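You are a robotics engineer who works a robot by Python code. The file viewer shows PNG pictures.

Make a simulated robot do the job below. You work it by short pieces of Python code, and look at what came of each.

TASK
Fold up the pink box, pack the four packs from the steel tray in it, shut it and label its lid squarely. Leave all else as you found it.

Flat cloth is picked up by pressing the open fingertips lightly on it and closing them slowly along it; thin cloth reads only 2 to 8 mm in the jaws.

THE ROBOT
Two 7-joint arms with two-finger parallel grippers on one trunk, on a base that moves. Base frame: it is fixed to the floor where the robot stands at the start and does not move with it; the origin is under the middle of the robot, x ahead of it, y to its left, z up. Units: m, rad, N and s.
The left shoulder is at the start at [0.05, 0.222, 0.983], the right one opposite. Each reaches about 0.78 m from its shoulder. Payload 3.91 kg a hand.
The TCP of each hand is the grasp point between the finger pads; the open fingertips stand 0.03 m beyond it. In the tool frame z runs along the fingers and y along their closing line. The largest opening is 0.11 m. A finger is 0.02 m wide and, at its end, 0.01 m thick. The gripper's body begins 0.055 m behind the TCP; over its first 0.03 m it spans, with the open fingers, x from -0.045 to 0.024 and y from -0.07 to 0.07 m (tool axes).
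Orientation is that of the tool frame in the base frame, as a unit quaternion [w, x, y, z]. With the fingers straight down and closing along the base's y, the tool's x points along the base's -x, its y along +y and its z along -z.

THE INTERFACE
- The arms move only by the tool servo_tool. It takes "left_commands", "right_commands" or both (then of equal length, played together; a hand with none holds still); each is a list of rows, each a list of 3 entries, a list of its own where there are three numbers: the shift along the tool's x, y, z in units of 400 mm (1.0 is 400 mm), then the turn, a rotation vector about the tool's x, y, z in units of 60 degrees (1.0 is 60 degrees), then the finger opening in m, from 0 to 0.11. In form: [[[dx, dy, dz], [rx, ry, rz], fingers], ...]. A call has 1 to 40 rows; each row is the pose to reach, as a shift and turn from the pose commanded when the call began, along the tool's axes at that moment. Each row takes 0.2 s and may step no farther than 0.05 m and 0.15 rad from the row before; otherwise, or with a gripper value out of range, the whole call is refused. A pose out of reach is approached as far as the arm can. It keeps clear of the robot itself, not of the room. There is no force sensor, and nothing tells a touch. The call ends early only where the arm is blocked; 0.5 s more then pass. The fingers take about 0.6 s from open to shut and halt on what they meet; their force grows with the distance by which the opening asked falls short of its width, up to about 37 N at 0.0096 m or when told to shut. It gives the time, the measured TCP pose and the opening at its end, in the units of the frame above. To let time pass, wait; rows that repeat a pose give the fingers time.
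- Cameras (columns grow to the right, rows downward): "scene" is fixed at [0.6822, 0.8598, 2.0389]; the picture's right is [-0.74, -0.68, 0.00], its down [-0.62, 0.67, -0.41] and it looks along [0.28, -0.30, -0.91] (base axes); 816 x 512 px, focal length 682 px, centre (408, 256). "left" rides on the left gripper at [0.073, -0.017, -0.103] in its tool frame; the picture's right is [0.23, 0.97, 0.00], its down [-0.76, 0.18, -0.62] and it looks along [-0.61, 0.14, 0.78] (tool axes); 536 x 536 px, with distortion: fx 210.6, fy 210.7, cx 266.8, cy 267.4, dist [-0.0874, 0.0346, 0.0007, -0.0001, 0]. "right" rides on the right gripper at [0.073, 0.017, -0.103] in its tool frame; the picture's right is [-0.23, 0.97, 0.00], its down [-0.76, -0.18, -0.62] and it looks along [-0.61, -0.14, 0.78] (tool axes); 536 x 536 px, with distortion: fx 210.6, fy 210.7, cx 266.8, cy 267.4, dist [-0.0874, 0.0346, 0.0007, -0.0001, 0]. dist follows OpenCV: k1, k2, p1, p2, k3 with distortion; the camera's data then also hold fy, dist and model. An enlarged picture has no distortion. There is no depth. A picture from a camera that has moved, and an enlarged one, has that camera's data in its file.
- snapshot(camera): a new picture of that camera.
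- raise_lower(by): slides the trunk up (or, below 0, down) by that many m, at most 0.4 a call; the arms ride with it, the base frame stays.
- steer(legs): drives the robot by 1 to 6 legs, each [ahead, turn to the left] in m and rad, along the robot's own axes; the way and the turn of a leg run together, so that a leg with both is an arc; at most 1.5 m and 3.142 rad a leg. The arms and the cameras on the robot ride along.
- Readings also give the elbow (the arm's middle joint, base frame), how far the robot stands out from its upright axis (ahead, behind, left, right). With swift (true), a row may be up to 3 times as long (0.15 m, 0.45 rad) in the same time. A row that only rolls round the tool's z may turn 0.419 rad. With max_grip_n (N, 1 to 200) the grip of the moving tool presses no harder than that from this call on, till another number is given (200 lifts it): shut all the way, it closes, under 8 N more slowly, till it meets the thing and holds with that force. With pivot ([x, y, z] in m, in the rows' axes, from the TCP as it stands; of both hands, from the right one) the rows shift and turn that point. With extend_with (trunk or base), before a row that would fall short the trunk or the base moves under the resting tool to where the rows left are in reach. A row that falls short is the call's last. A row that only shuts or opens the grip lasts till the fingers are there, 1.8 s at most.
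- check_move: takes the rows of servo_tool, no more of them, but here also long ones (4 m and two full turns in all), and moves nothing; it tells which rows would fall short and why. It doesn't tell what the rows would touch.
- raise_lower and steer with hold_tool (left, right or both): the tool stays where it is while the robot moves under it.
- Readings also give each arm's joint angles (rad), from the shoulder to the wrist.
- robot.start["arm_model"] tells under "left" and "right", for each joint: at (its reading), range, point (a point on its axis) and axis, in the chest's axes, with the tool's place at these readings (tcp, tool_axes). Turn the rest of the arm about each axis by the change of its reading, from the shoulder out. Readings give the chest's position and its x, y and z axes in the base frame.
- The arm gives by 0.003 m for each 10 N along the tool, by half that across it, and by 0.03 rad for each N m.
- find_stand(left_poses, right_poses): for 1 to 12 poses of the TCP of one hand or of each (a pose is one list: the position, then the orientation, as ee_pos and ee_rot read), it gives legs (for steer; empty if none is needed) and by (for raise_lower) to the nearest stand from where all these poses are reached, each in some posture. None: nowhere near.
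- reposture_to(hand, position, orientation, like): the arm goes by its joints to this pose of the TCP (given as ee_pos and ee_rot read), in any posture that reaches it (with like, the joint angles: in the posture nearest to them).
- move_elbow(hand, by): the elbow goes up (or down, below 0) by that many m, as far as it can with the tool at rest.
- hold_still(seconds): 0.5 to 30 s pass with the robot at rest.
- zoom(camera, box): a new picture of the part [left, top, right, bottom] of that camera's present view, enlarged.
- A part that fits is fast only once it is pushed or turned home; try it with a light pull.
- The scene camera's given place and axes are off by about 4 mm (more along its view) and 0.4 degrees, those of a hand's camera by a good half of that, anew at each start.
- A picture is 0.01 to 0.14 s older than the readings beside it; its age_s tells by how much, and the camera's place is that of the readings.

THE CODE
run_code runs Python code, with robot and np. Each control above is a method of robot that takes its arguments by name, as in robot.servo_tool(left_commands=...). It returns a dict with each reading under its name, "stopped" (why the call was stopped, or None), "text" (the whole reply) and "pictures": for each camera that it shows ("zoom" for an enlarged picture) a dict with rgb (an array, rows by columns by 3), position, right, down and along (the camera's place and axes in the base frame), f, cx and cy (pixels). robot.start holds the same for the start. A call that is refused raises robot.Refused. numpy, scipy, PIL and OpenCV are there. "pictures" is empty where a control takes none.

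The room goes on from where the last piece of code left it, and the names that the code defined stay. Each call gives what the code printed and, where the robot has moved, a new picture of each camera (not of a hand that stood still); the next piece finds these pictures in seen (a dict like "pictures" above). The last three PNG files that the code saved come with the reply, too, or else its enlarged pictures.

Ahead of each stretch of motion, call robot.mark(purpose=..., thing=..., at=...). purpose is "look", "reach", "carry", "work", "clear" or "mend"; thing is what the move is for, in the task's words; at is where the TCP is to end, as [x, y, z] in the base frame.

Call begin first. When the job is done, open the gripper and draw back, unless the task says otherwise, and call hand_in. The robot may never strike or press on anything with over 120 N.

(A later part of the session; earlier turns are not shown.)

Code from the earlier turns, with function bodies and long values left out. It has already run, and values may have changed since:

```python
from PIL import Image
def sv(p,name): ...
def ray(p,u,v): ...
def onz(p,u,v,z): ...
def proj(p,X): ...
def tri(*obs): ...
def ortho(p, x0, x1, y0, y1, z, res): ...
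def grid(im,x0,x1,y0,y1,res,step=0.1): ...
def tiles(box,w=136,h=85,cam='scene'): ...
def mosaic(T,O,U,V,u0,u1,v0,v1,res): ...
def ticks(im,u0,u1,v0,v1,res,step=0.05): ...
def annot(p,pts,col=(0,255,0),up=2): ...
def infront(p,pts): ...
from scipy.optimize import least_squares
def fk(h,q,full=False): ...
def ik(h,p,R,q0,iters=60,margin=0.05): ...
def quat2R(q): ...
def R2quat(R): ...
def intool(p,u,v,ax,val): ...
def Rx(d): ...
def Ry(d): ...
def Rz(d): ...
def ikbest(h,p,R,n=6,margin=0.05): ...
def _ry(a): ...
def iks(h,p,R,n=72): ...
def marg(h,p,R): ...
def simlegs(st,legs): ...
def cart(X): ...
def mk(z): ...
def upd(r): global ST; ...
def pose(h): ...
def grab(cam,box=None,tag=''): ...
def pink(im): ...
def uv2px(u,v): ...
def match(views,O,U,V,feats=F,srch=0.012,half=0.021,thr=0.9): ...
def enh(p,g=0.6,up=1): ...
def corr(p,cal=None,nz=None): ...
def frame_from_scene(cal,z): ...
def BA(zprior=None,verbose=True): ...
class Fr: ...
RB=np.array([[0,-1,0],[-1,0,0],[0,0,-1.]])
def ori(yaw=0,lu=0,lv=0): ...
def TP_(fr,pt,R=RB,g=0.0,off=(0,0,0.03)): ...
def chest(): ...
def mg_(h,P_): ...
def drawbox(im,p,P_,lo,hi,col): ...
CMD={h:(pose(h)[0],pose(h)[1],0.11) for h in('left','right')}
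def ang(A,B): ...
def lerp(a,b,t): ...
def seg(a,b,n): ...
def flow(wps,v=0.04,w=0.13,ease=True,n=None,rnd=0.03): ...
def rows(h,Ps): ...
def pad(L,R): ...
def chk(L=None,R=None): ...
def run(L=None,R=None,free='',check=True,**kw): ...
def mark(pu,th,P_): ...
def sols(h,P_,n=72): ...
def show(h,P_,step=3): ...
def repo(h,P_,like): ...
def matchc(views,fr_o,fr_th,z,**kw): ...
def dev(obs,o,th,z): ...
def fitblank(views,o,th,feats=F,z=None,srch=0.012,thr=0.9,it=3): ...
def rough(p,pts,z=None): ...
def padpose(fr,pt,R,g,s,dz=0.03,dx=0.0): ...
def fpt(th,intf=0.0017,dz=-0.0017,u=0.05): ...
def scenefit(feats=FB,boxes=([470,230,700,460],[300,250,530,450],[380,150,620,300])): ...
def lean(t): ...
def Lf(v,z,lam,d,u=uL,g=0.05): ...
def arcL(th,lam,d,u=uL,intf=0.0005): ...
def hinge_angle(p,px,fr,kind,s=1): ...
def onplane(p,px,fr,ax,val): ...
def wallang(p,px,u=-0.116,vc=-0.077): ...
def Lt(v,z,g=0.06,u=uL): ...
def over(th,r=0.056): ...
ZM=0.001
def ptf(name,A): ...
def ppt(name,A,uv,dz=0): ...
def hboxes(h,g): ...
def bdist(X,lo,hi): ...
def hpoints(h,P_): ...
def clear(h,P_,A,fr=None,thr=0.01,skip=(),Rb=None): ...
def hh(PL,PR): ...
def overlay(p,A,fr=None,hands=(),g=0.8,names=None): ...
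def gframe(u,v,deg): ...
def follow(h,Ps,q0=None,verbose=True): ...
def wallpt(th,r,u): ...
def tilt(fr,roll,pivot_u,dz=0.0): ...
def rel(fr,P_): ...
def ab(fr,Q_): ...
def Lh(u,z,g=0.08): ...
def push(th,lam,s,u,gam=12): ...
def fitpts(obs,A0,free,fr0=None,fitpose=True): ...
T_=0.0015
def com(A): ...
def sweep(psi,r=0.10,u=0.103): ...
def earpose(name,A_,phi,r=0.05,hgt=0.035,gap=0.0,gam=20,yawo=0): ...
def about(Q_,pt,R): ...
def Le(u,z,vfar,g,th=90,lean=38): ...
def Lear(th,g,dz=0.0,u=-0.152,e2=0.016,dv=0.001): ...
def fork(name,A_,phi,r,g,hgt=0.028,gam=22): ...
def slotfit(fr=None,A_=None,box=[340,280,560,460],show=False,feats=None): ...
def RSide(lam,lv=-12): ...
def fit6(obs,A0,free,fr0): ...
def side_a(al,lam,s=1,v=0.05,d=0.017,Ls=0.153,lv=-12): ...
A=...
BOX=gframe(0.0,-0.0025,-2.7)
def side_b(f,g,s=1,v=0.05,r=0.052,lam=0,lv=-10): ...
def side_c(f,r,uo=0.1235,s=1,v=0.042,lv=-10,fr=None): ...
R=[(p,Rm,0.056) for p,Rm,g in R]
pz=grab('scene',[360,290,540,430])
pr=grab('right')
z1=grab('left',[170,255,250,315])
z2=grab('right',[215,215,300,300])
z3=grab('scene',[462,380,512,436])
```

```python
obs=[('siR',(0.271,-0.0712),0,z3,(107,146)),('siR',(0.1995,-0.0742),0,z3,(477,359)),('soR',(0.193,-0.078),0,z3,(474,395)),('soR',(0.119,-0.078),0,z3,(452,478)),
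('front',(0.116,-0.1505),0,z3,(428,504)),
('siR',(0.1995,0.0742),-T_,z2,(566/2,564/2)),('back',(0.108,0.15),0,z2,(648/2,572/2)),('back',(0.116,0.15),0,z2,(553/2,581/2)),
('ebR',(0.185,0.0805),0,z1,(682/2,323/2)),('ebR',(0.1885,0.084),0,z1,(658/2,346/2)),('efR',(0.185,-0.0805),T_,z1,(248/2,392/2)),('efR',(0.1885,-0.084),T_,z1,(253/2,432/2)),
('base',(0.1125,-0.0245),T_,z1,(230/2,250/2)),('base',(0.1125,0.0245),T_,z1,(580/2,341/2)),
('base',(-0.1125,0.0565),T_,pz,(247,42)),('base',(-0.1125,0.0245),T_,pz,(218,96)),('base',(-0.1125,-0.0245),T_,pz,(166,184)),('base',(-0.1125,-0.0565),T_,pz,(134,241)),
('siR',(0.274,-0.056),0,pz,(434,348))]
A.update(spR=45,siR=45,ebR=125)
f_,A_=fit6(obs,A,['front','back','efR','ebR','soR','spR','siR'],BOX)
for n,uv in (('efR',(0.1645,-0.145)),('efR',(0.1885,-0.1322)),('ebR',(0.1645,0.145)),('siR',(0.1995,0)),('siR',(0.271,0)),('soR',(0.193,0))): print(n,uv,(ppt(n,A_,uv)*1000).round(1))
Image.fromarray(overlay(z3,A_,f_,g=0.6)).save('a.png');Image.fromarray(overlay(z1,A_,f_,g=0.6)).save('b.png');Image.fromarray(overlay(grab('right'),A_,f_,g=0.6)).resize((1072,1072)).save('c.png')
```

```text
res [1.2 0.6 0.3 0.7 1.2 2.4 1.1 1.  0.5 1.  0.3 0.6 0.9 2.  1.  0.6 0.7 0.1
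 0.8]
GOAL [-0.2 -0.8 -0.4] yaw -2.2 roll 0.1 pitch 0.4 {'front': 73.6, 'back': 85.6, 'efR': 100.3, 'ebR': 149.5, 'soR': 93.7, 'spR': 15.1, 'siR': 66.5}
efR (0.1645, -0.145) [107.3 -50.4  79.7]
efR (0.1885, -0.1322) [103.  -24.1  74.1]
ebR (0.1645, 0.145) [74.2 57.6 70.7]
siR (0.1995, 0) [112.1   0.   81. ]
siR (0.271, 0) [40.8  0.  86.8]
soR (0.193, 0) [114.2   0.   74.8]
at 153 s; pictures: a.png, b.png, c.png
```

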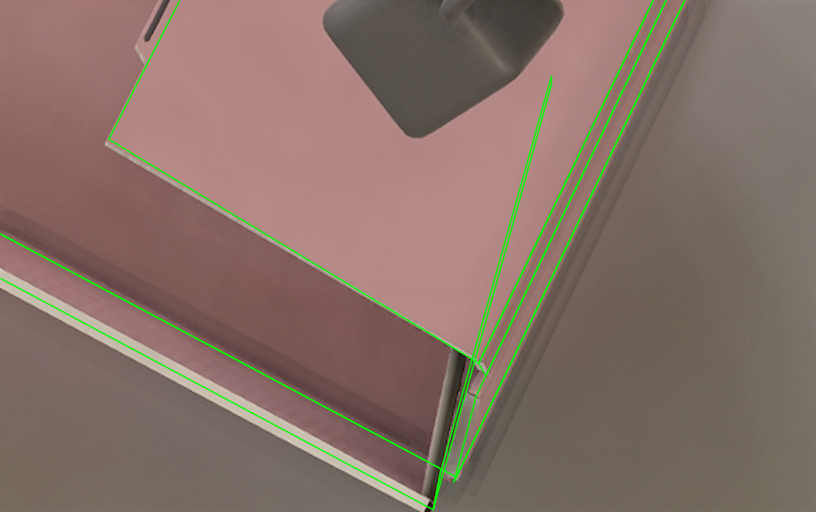

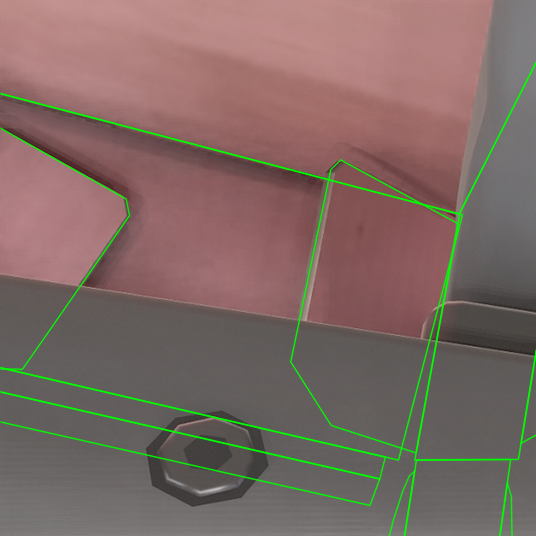

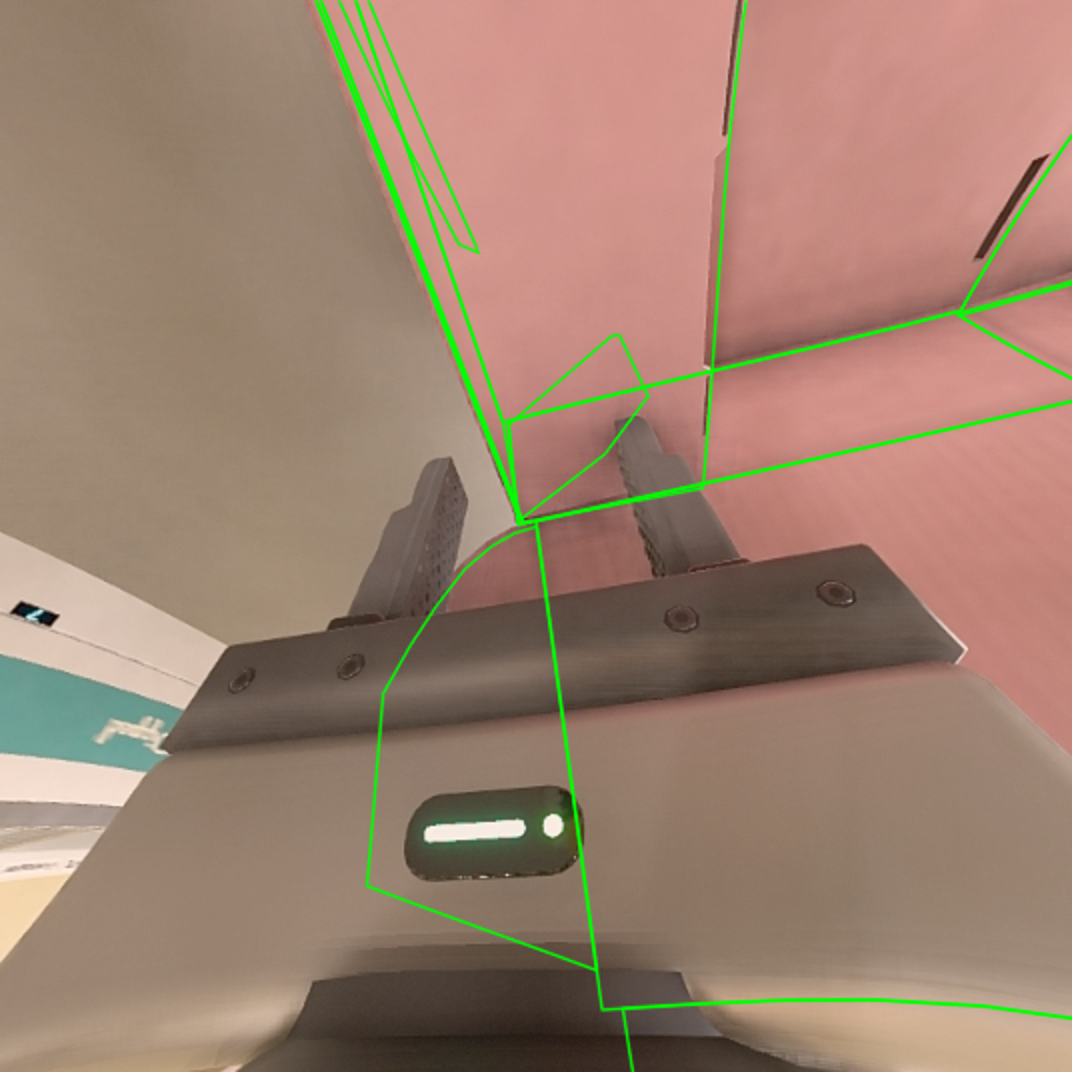

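```python
def sh(P_,d,fr=None): return (P_[0]+(fr or BOX).R@np.array(d,float),P_[1],P_[2])
R=[sh(side_b(f,0.056,v=0.042,r=0.053),[du,0,0]) for f,du in ((95,0.001),(80,0.003),(62,0.005),(45,0.006))]
mark('mend','right side wall of the pink box',R[-1]);r=run(R=R,free='')
A.update(soR=86,spR=15,siR=34,ebR=88,efR=86,front=73)
z1=grab('left',[130,240,250,310]);pz=grab('scene',[360,290,540,440]);pr=grab('right')
Image.fromarray(overlay(z1,A,g=0.6)).save('a.png');Image.fromarray(overlay(pr,A)).resize((1072,1072)).save('b.png');Image.fromarray(overlay(pz,A)).save('c.png')
```

```text
check: 4 rows; every row is in reach
t 154.8 stopped None ["right joints allow a turn about the tool's z of: [1.92, -4.014]"]
left tip [-155.1   75.9   15.2] err [0.1 0.7 6. ] [  5. -22.   0.] g 0.0021 q [ 1.46  0.69 -1.68  1.16  2.26 -1.18 -1.29]
right tip [125.1  48.8 120.7] err [ 0.5 -1.  -0.8] [-1. -1. -1.] g 0.0561 q [ 1.49  0.57 -1.25  1.68  1.37 -1.78  1.11]
at 155 s; pictures: scene, right, a.png, b.png, c.png
```

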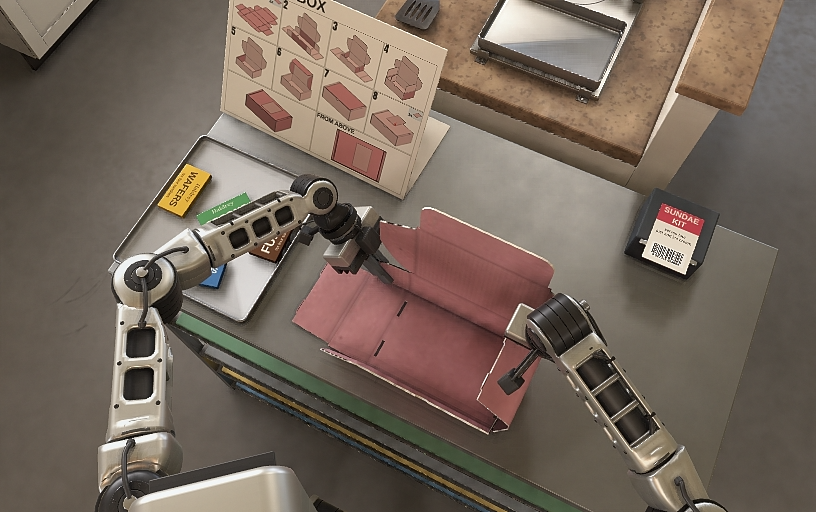

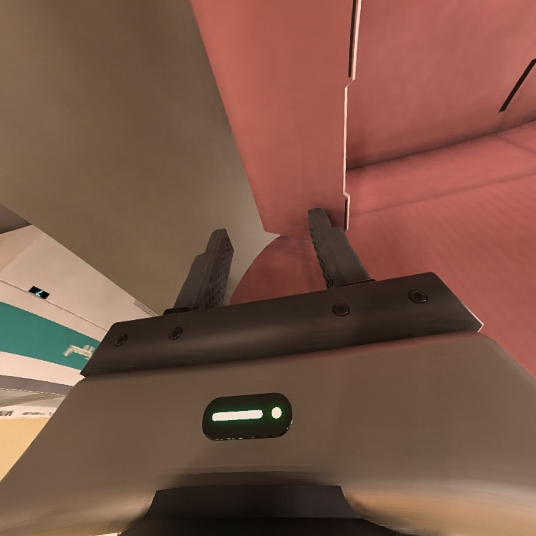

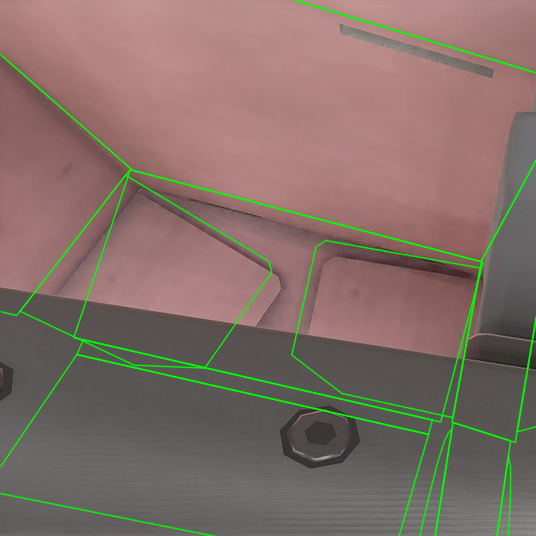

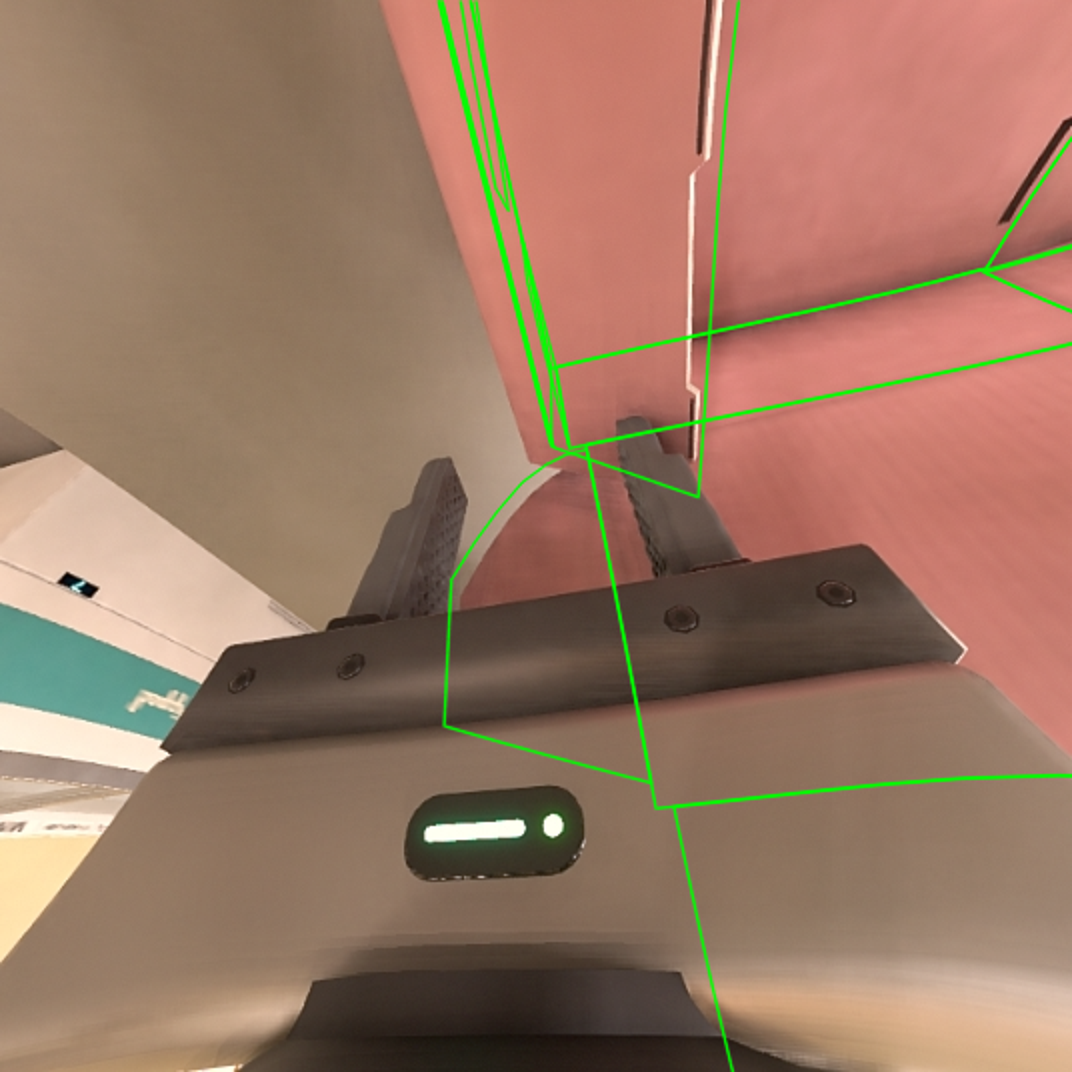

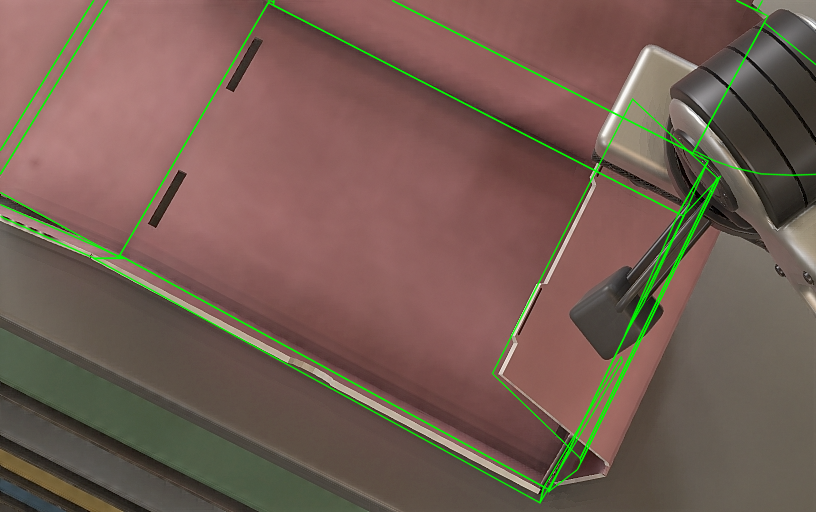

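```python
obs=[('siR',(0.271,-0.0712),0,pz,(500,374)),('siR',(0.1995,-0.0742),0,pz,(604,468)),('soR',(0.119,-0.078),0,pz,(553,484)),
('front',(0.116,-0.1505),0,pz,(541,491)),('front',(-0.116,-0.1505),0,pz,(92,256)),
('siR',(0.1995,0.0742),-T_,pr,(530/2,460/2)),('siR',(0.274,0.0245),0,pr,(697/2,394/2)),('siR',(0.274,-0.0245),0,pr,(708/2,157/2)),
('ebR',(0.185,0.0805),T_,z1,(333,257)),('ebR',(0.1885,0.084),T_,z1,(322,263)),('efR',(0.185,-0.0805),T_,z1,(279,276)),('efR',(0.1885,-0.084),T_,z1,(281,288)),
('base',(0.1125,-0.0245),T_,z1,(262,217)),('base',(-0.1125,0.0565),T_,z1,(493,74)),('base',(-0.1125,0.0245),T_,z1,(340,30)),
('base',(-0.1125,0.0565),T_,pz,(259,40)),('base',(-0.1125,0.0245),T_,pz,(230,90)),('base',(-0.1125,-0.0245),T_,pz,(182,172)),('base',(-0.1125,-0.0565),T_,pz,(152,226)),
('base',(-0.1125,0.0245),T_,pr,(1069/2,122/2)),('base',(-0.1125,0.0565),T_,pr,(1003/2,221/2))]
f_,A_=fit6(obs,A,['front','efR','ebR','soR','spR','siR'],BOX)
for n,uv in (('efR',(0.1645,-0.145)),('front',(0.116,-0.1505)),('siR',(0.1995,0)),('siR',(0.271,0)),('soR',(0.193,0)),('base',(0.119,0)),('base',(-0.119,0))): print(n,uv,(BOX.l(f_.w(ppt(n,A_,uv)))*1000).round(1))
Image.fromarray(overlay(z1,A_,f_,g=0.6)).save('a.png');Image.fromarray(overlay(pr,A_,f_)).resize((1072,1072)).save('b.png');Image.fromarray(overlay(pz,A_,f_)).save('c.png')
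print(rel(BOX,CMD['left']))
```

```text
res [2.4 2.1 0.6 0.3 0.3 1.8 2.8 2.6 0.5 0.2 1.8 1.9 1.7 2.3 2.3 1.6 0.6 1.3
 0.8 1.3 1.3]
GOAL [-0.1  0.1  1.9] yaw -2.0 roll 1.9 pitch 0.9 {'front': 74.0, 'efR': 77.7, 'ebR': 82.3, 'soR': 74.2, 'spR': 46.4, 'siR': 19.4}
efR (0.1645, -0.145) [124.  -47.5  84.6]
front (0.116, -0.1505) [114.5 -94.5  75.7]
siR (0.1995, 0) [133.1   2.9  84.1]
siR (0.271, 0) [ 76.9   1.5 128.3]
soR (0.193, 0) [136.5   3.   78.6]
base (0.119, 0) [118.7   4.    6.8]
base (-0.119, 0) [-119.2    1.2   -1. ]
(array([-0.17433541,  0.07625181,  0.03234952]), array([[-0.78304373, -0.04663767,  0.62021564],
       [-0.09063114,  0.99509699, -0.03959775],
       [-0.61532797, -0.08721762, -0.78343128]]), 0.0)
at 155 s; pictures: a.png, b.png, c.png
```

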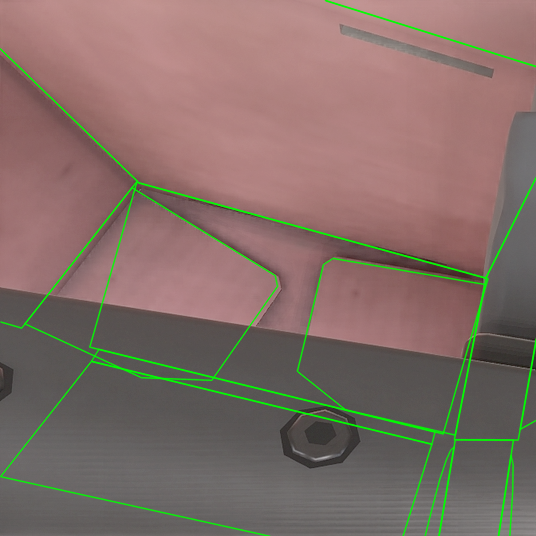

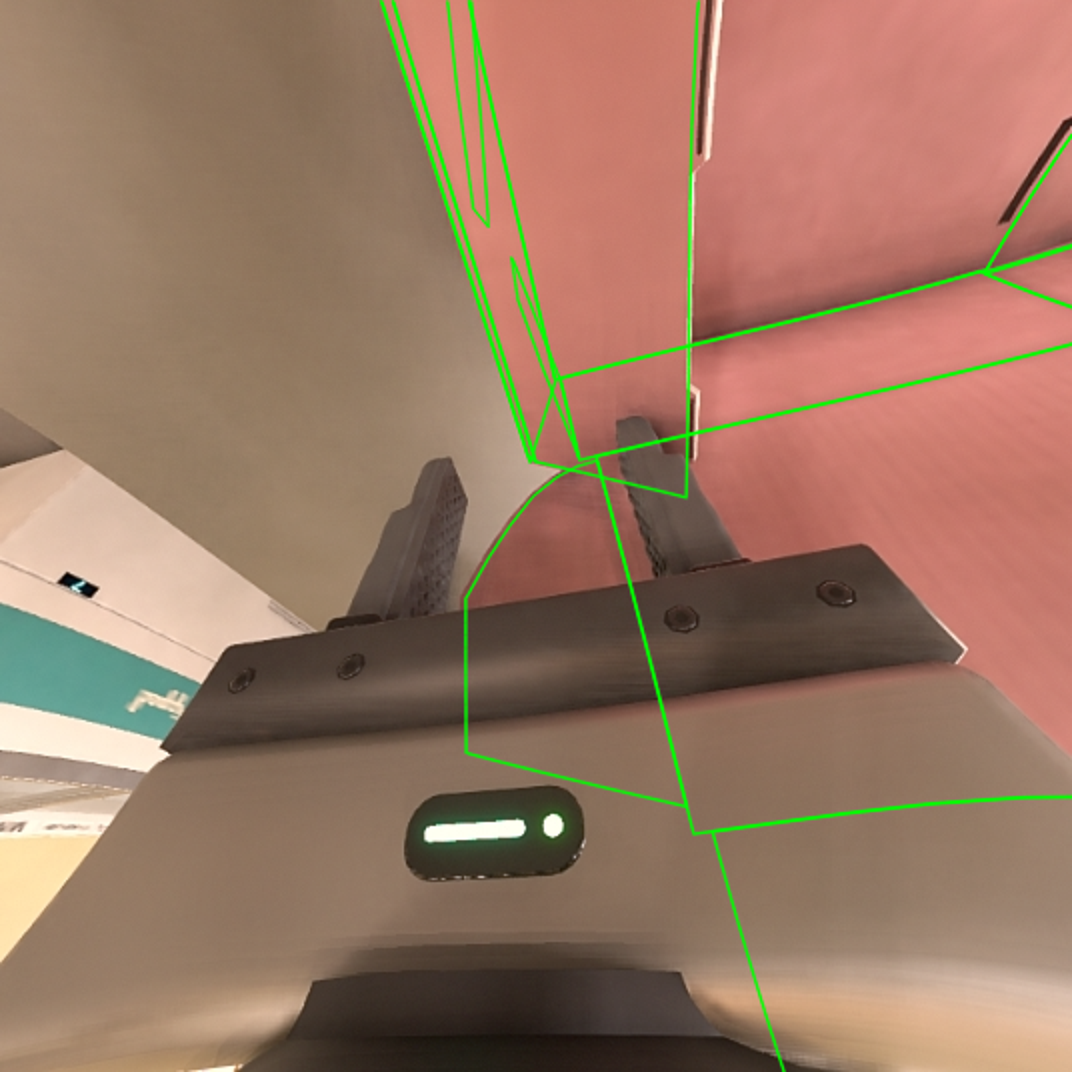

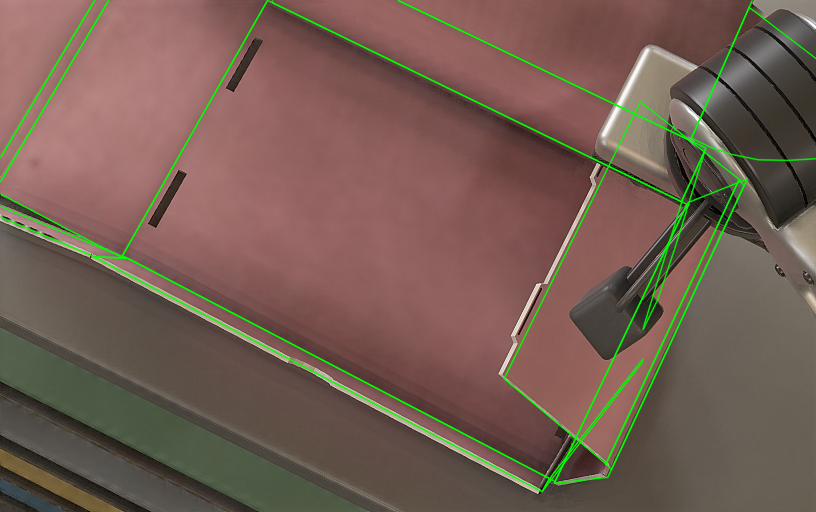

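```python
BOX=gframe(-0.0002,-0.0008,-2.2)
def inner(so,f,k=0.58):
    """hinge point, direction, outer normal of the inner wall in the (u,z) plane; f from upright"""
    a=np.radians(so);top=np.array([0.119,ZM])+0.0745*np.array([np.cos(a),np.sin(a)])
    f0=90-so;sp=np.radians(-f0+min(k*(f+f0),90 if f<181 else 99));t=np.radians(f)
    H=top+0.0065*np.array([-np.sin(sp),np.cos(sp)])
    return np.array([H[0],0,H[1]]),np.array([-np.sin(t),0,np.cos(t)]),np.array([np.cos(t),0,np.sin(t)])
def RD(psi,lam,lv=0): return Rz(-psi)@Ry(lam)@Rx(-lv)@RB
CB=np.array([[x,y,0] for x in(-.009,.009) for y in(0,.0105)])   # B tip corners from its pad edge centre
def placeB(so,f,r,v,R):
    H,t,n=inner(so,f);C=CB@R.T;return H+t*r+[0,v,0]+n*(0.0015-(C@n).min())
def poseB(b,R,g): return TP_(BOX,b,R,g,off=(0,g/2,0.03))
def diag(so,f,r,psi,lam,th,gap=0.0,xA=-0.001):
    R=RD(psi,lam)
    def res(x):
        b=placeB(so,f,r,x[0],R);a=b-R[:,1]*x[1];z=min(a[2],0.072) if lam>90-th+1 else 0.072
        K=np.array([0.1175,-0.0785-z/np.tan(np.radians(th)),z]);q=(K-a)@R
        return [q[1]-gap,-q[0]-xA]
    x=least_squares(res,[-0.02,0.08],x_scale=[.001,.001]).x;b=placeB(so,f,r,x[0],R)
    return poseB(b,R,x[1]),b,b-R[:,1]*x[1]
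for a in [(84,68,.054,58,24,74,.007),(87,72,.054,52,24,87,0),(88,90,.054,51,16,87,0),(88,112,.053,54,7,87,0),(88,135,.051,56,0,87,0),(89,160,.05,52,0,88,0),(90,180,.05,45,0,89,0)]:
    P_,b,a_=diag(*a);print(a,'B',(b*1000).round(1),'A',(a_*1000).round(1),'g',round(P_[2],4),mg_('right',P_))
```

```text
Traceback (most recent call last):
  File "code103", line 23, in <module>
    P_,b,a_=diag(*a);print(a,'B',(b*1000).round(1),'A',(a_*1000).round(1),'g',round(P_[2],4),mg_('right',P_))
                                                                                             ~~~^^^^^^^^^^^^
  File "code21", line 17, in mg_
    c,Rc=chest();return marg(h,Rc.T@(P_[0]-c),Rc.T@P_[1])
                        ~~~~^^^^^^^^^^^^^^^^^^^^^^^^^^^^^
  File "code14", line 31, in marg
    Q,E,mg=iks(h,np.array(p,float),R);return mg.max() if len(mg) else -1
           ~~~^^^^^^^^^^^^^^^^^^^^^^^
  File "code14", line 16, in iks
    Rw=(Rs*Rot.from_matrix(R4)).inv()*Rot.from_matrix(R@RD.T)
                                                        ^^^^
AttributeError: 'function' object has no attribute 'T'
at 155 s; pictures: none, as the robot has not moved
```

```python
RDiag=RD
RD=np.array([[-1,0,0],[0,1,0],[0,0,-1.]])
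def diag(so,f,r,psi,lam,th,gap=0.0,xA=-0.001):
    R=RDiag(psi,lam)
    def res(x):
        b=placeB(so,f,r,x[0],R);a=b-R[:,1]*x[1];z=min(a[2],0.072) if lam>90-th+1 else 0.072
        K=np.array([0.1175,-0.0785-z/np.tan(np.radians(th)),z]);q=(K-a)@R
        return [q[1]-gap,-q[0]-xA]
    x=least_squares(res,[-0.02,0.08],x_scale=[.001,.001]).x;b=placeB(so,f,r,x[0],R)
    return poseB(b,R,x[1]),b,b-R[:,1]*x[1]
for a in [(84,68,.054,58,24,74,.007),(87,72,.054,52,24,87,0),(88,90,.054,51,16,87,0),(88,112,.053,54,7,87,0),(88,135,.051,56,0,87,0),(89,160,.05,52,0,88,0),(90,180,.05,45,0,89,0)]:
    P_,b,a_=diag(*a);print(a,'B',(b*1000).round(1),'A',(a_*1000).round(1),'g',round(P_[2],4),round(mg_('right',P_),2))
print(rel(BOX,CMD['right']))
```

```text
(84, 68, 0.054, 58, 24, 74, 0.007) B [ 74.4 -26.1 104.6] A [ 122.4 -102.9   64.3] g 0.0991 0.18
(87, 72, 0.054, 52, 24, 87, 0) B [ 68.5 -17.5 100.5] A [118.3 -81.3  64.5] g 0.0886 0.25
(88, 90, 0.054, 51, 16, 87, 0) B [ 62.5 -11.9  81. ] A [118.3 -80.8  55.6] g 0.0922 0.37
(88, 112, 0.053, 54, 7, 87, 0) B [65.  -7.3 62.4] A [118.3 -80.6  51.2] g 0.0913 0.51
(88, 135, 0.051, 56, 0, 87, 0) B [ 74.4 -16.6  45.6] A [118.3 -81.7  45.6] g 0.0786 0.6
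(89, 160, 0.05, 52, 0, 88, 0) B [ 89.  -42.9  31.4] A [118.3 -80.4  31.4] g 0.0475 0.54
(90, 180, 0.05, 45, 0, 89, 0) B [104.6 -65.5  25.5] A [118.2 -79.   25.5] g 0.0192 0.49
(array([0.12524673, 0.04188895, 0.15097595]), array([[-0.00859396, -0.99996192,  0.00151535],
       [-0.98477025,  0.00872654,  0.17364157],
       [-0.17364818,  0.        , -0.98480775]]), 0.056)
at 155 s; pictures: none, as the robot has not moved
```

```python
W1,b1,a1=diag(82,62,.055,61,26,74,.008)
print((b1*1000).round(1),(a1*1000).round(1),W1[2])
def Aset(so,f,**k):
    Ax=dict(A_);tot=f+90-so;sp=min(.58*tot,90);Ax.update(soR=so,spR=sp,siR=tot-sp,back=88);Ax.update(k);return Ax
st=[(58,20,.055,0.042,8,8,-6,0.07),(46,2,.055,0.012,28,16,0,0.09),(58,20,.055,-0.016,48,22,0,0.10)]
wps=[CMD['right']]+[poseB(placeB(so,f,r,v,RDiag(ps_,la,lv)),RDiag(ps_,la,lv),g) for so,f,r,v,ps_,la,lv,g in st]+[W1]
for P_,(so,f) in zip(wps[1:],[s[:2] for s in st]+[(82,62)]): print(BOX.l(P_[0]+P_[1]@[0,P_[2]/2,0.03]).round(3),clear('right',P_,Aset(so,f),thr=0.012),round(mg_('right',P_),2))
R=flow(wps,v=0.035,w=0.12,rnd=0.02)
Q=rel(BOX,CMD['left']);L1=ab(BOX,about(Q,[0,0.077,ZM],Rx(3.0)))
L=[CMD['left']]*(len(R)//2);L+=seg(CMD['left'],L1,len(R)-len(L))
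print(len(R));chk(L,R)
for P_ in R: print(BOX.l(P_[0]+P_[1]@[0,P_[2]/2,0.03]).round(3),BOX.l(P_[0]+P_[1]@[0,-P_[2]/2,0.03]).round(3),clear('right',P_,Aset(70,40),thr=0.012,skip=('soR','spR','siR')))
```

```text
[ 79.7 -27.7 110.7] [ 122.7 -105.1   67.5] 0.0985588360064805
[0.151 0.042 0.127] ['siR/tip+:3'] 0.64
[0.185 0.012 0.116] ['siR/tip+:2'] 0.55
[ 0.152 -0.016  0.127] ['siR/tip+:1'] 0.24
[ 0.08  -0.028  0.111] ['front/tip-:9', 'efR/tip-:9', 'siR/tip+:1'] 0.14
12
check: 12 rows; every row is in reach
[0.111 0.046 0.123] [0.17  0.043 0.12 ] ['dfR/motor:11']
[0.138 0.043 0.125] [0.204 0.036 0.118] []
[0.157 0.036 0.125] [0.228 0.022 0.112] []
[0.167 0.027 0.121] [0.241 0.003 0.105] []
[0.177 0.018 0.118] [ 0.253 -0.015  0.097] []
[0.181 0.009 0.117] [ 0.257 -0.034  0.091] []
[0.171 0.001 0.12 ] [ 0.243 -0.052  0.091] []
[ 0.161 -0.008  0.124] [ 0.228 -0.069  0.09 ] []
[ 0.147 -0.016  0.125] [ 0.208 -0.085  0.087] []
[ 0.12  -0.021  0.12 ] [ 0.174 -0.094  0.08 ] []
[ 0.093 -0.025  0.114] [ 0.14  -0.101  0.072] []
[ 0.08  -0.028  0.111] [ 0.123 -0.105  0.067] ['front/tip-:9', 'efR/tip-:9']
at 155 s; pictures: scene
```

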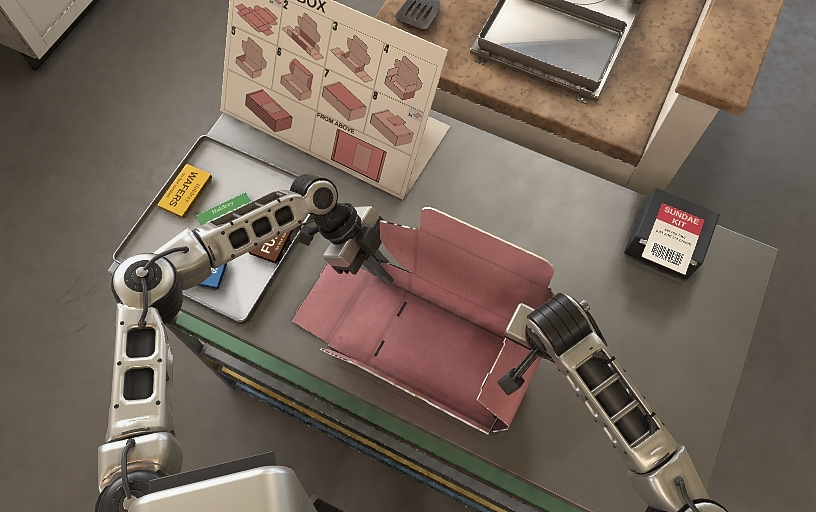

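```python
st=[(58,20,.052,0.042,8,8,-6,0.07),(47,4,.050,0.012,28,16,0,0.09),(58,20,.051,-0.018,48,22,0,0.10),(74,48,.054,-0.026,58,25,0,0.10)]
wps=[CMD['right']]+[poseB(placeB(so,f,r,v,RDiag(ps_,la,lv)),RDiag(ps_,la,lv),g) for so,f,r,v,ps_,la,lv,g in st]
R=flow(wps,v=0.035,w=0.12,rnd=0.02)
L=[CMD['left']]*(len(R)//2);L+=seg(CMD['left'],L1,len(R)-len(L))
mark('mend','right side wall of the pink box',R[-1]);r=run(L,R,free='r')
Ax=Aset(74,48)
z1=grab('left',[130,240,250,310]);pz=grab('scene',[360,290,540,440]);pr=grab('right')
Image.fromarray(overlay(z1,Ax,g=0.6)).save('a.png');Image.fromarray(overlay(pr,Ax)).resize((1072,1072)).save('b.png');Image.fromarray(overlay(pz,Ax)).save('c.png')
```

```text
check: 11 rows; every row is in reach
t 157.5 stopped None ["left joints allow a turn about the tool's z of: [1.745, -4.538]", "right joints allow a turn about the tool's z of: [0.524, -5.411]"]
left tip [-155.1   75.6   14.8] err [-0.9  1.4  5.6] [ -2. -23.  -4.] g 0.0021 q [ 1.45  0.72 -1.68  1.21  2.24 -1.13 -1.3 ]
right tip [125.9 -65.   98.4] err [ 0.4 -0.6 -0.2] [ 2.  1. -2.] g 0.1 q [ 1.26  0.9  -1.13  2.38  1.24 -1.57  2.44]
at 158 s; pictures: scene, right, left, a.png, b.png, c.png
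```

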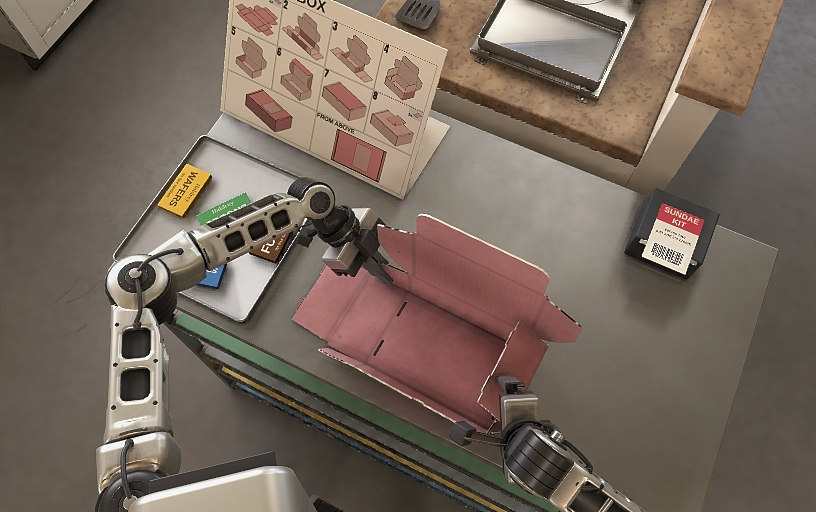

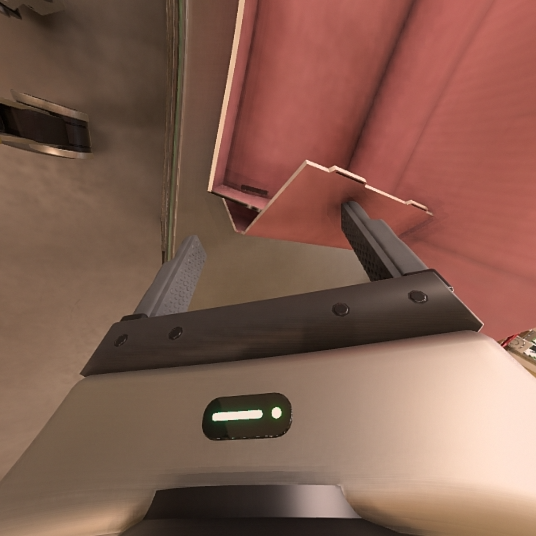

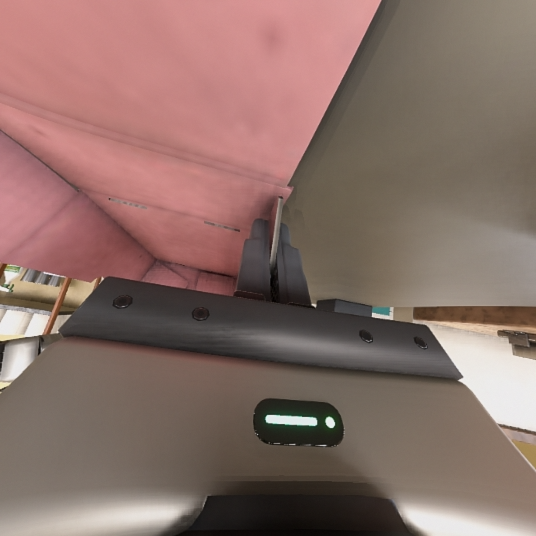

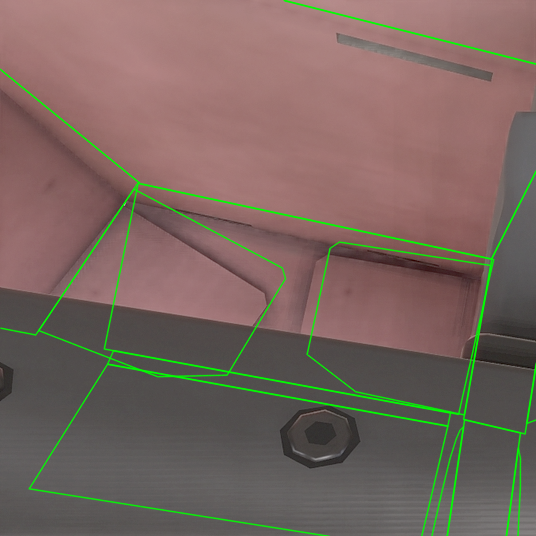

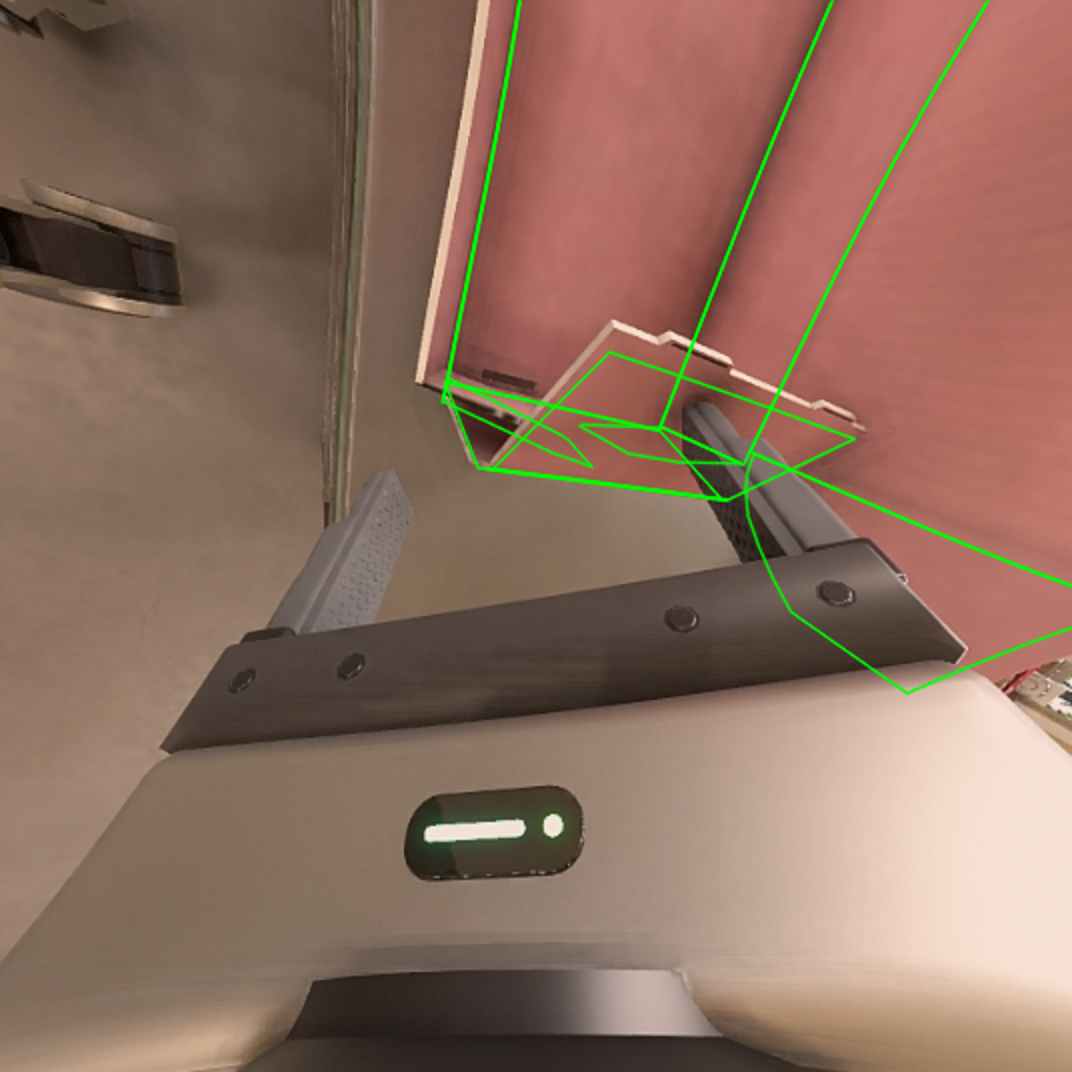

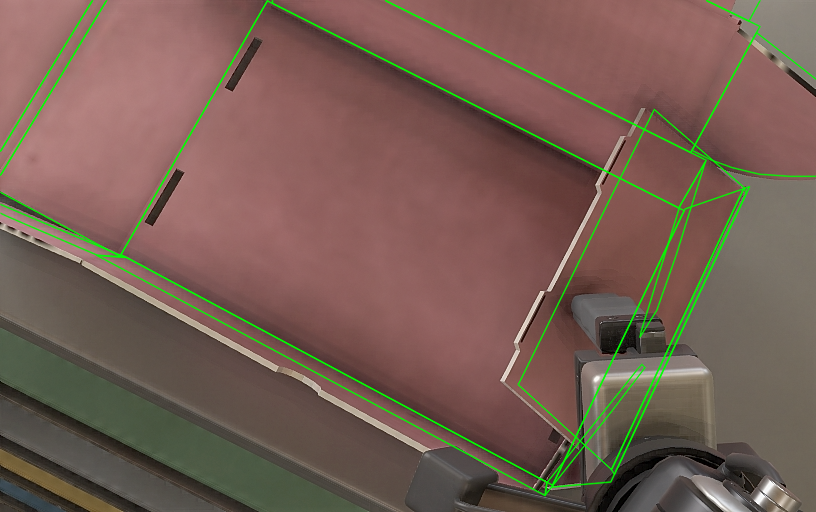

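```python
z2=grab('right',[185,140,315,260]);Image.fromarray(enh(z2,0.7,2)).save('a.png')
obs=[('siR',(0.271,-0.0712),0,pz,(503,380)),('siR',(0.271,0.0712),0,pz,(644,108)),('front',(-0.116,-0.1505),0,pz,(80,262)),
('siR',(0.271,-0.0712),0,pr,(613/2,323/2)),('siR',(0.271,0.0712),0,pr,(864/2,428/2)),('siR',(0.1995,-0.0742),0,pr,(490/2,467/2)),('soR',(0.193,-0.078),0,pr,(474/2,462/2)),('front',(0.116,-0.1505),0,pr,(420/2,381/2)),
('base',(0.1125,-0.0565),T_,pr,(483/2,376/2)),('base',(0.1125,-0.0245),T_,pr,(535/2,386/2)),
('ebR',(0.185,0.0805),T_,z1,(327,255)),('efR',(0.185,-0.0805),T_,z1,(265,293)),
('base',(0.1125,-0.0245),T_,z1,(252,226)),('base',(-0.1125,0.0565),T_,z1,(491,77)),('base',(-0.1125,0.0245),T_,z1,(338,38)),
('base',(-0.1125,0.0565),T_,pz,(258,40)),('base',(-0.1125,0.0245),T_,pz,(229,89)),('base',(-0.1125,-0.0245),T_,pz,(180,171)),('base',(-0.1125,-0.0565),T_,pz,(150,224)),
('back',(0.108,0.15),0,pz,(693,152))]
f_,A_=fit6(obs,Ax,['front','back','efR','ebR','soR','spR','siR'],BOX)
for n,uv in (('efR',(0.1645,-0.145)),('front',(0.116,-0.1505)),('siR',(0.1995,0)),('siR',(0.271,0)),('soR',(0.193,0)),('base',(0.119,0.077)),('base',(0.119,-0.077)),('base',(-0.119,0.077)),('base',(-0.119,-0.077))): print(n,uv,(BOX.l(f_.w(ppt(n,A_,uv)))*1000).round(1))
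Image.fromarray(overlay(z2,A_,f_)).resize((1072,1072)).save('b.png');Image.fromarray(overlay(pz,A_,f_)).save('c.png')
```

```text
res [1.  0.3 1.3 0.4 0.7 0.3 0.6 2.  0.6 2.2 0.7 2.1 2.2 2.  2.2 1.8 0.4 1.5
 1.  2.3]
GOAL [-0.9 -2.4  3.3] yaw -3.1 roll 1.5 pitch 0.0 {'front': 68.6, 'back': 86.8, 'efR': 78.2, 'ebR': 82.1, 'soR': 74.2, 'spR': 25.8, 'siR': 41.0}
efR (0.1645, -0.145) [122.2 -61.4  88.2]
front (0.116, -0.1505) [ 111.8 -107.4   75.7]
siR (0.1995, 0) [135.2  -3.9  85.5]
siR (0.271, 0) [ 78.4  -3.  128.9]
soR (0.193, 0) [136.5  -4.   79.1]
base (0.119, 0.077) [119.6  73.4   7.5]
base (0.119, -0.077) [117.  -80.6   7.4]
base (-0.119, 0.077) [-118.3   77.3    1.2]
base (-0.119, -0.077) [-120.9  -76.7    1.1]
at 158 s; pictures: a.png, b.png, c.png
```

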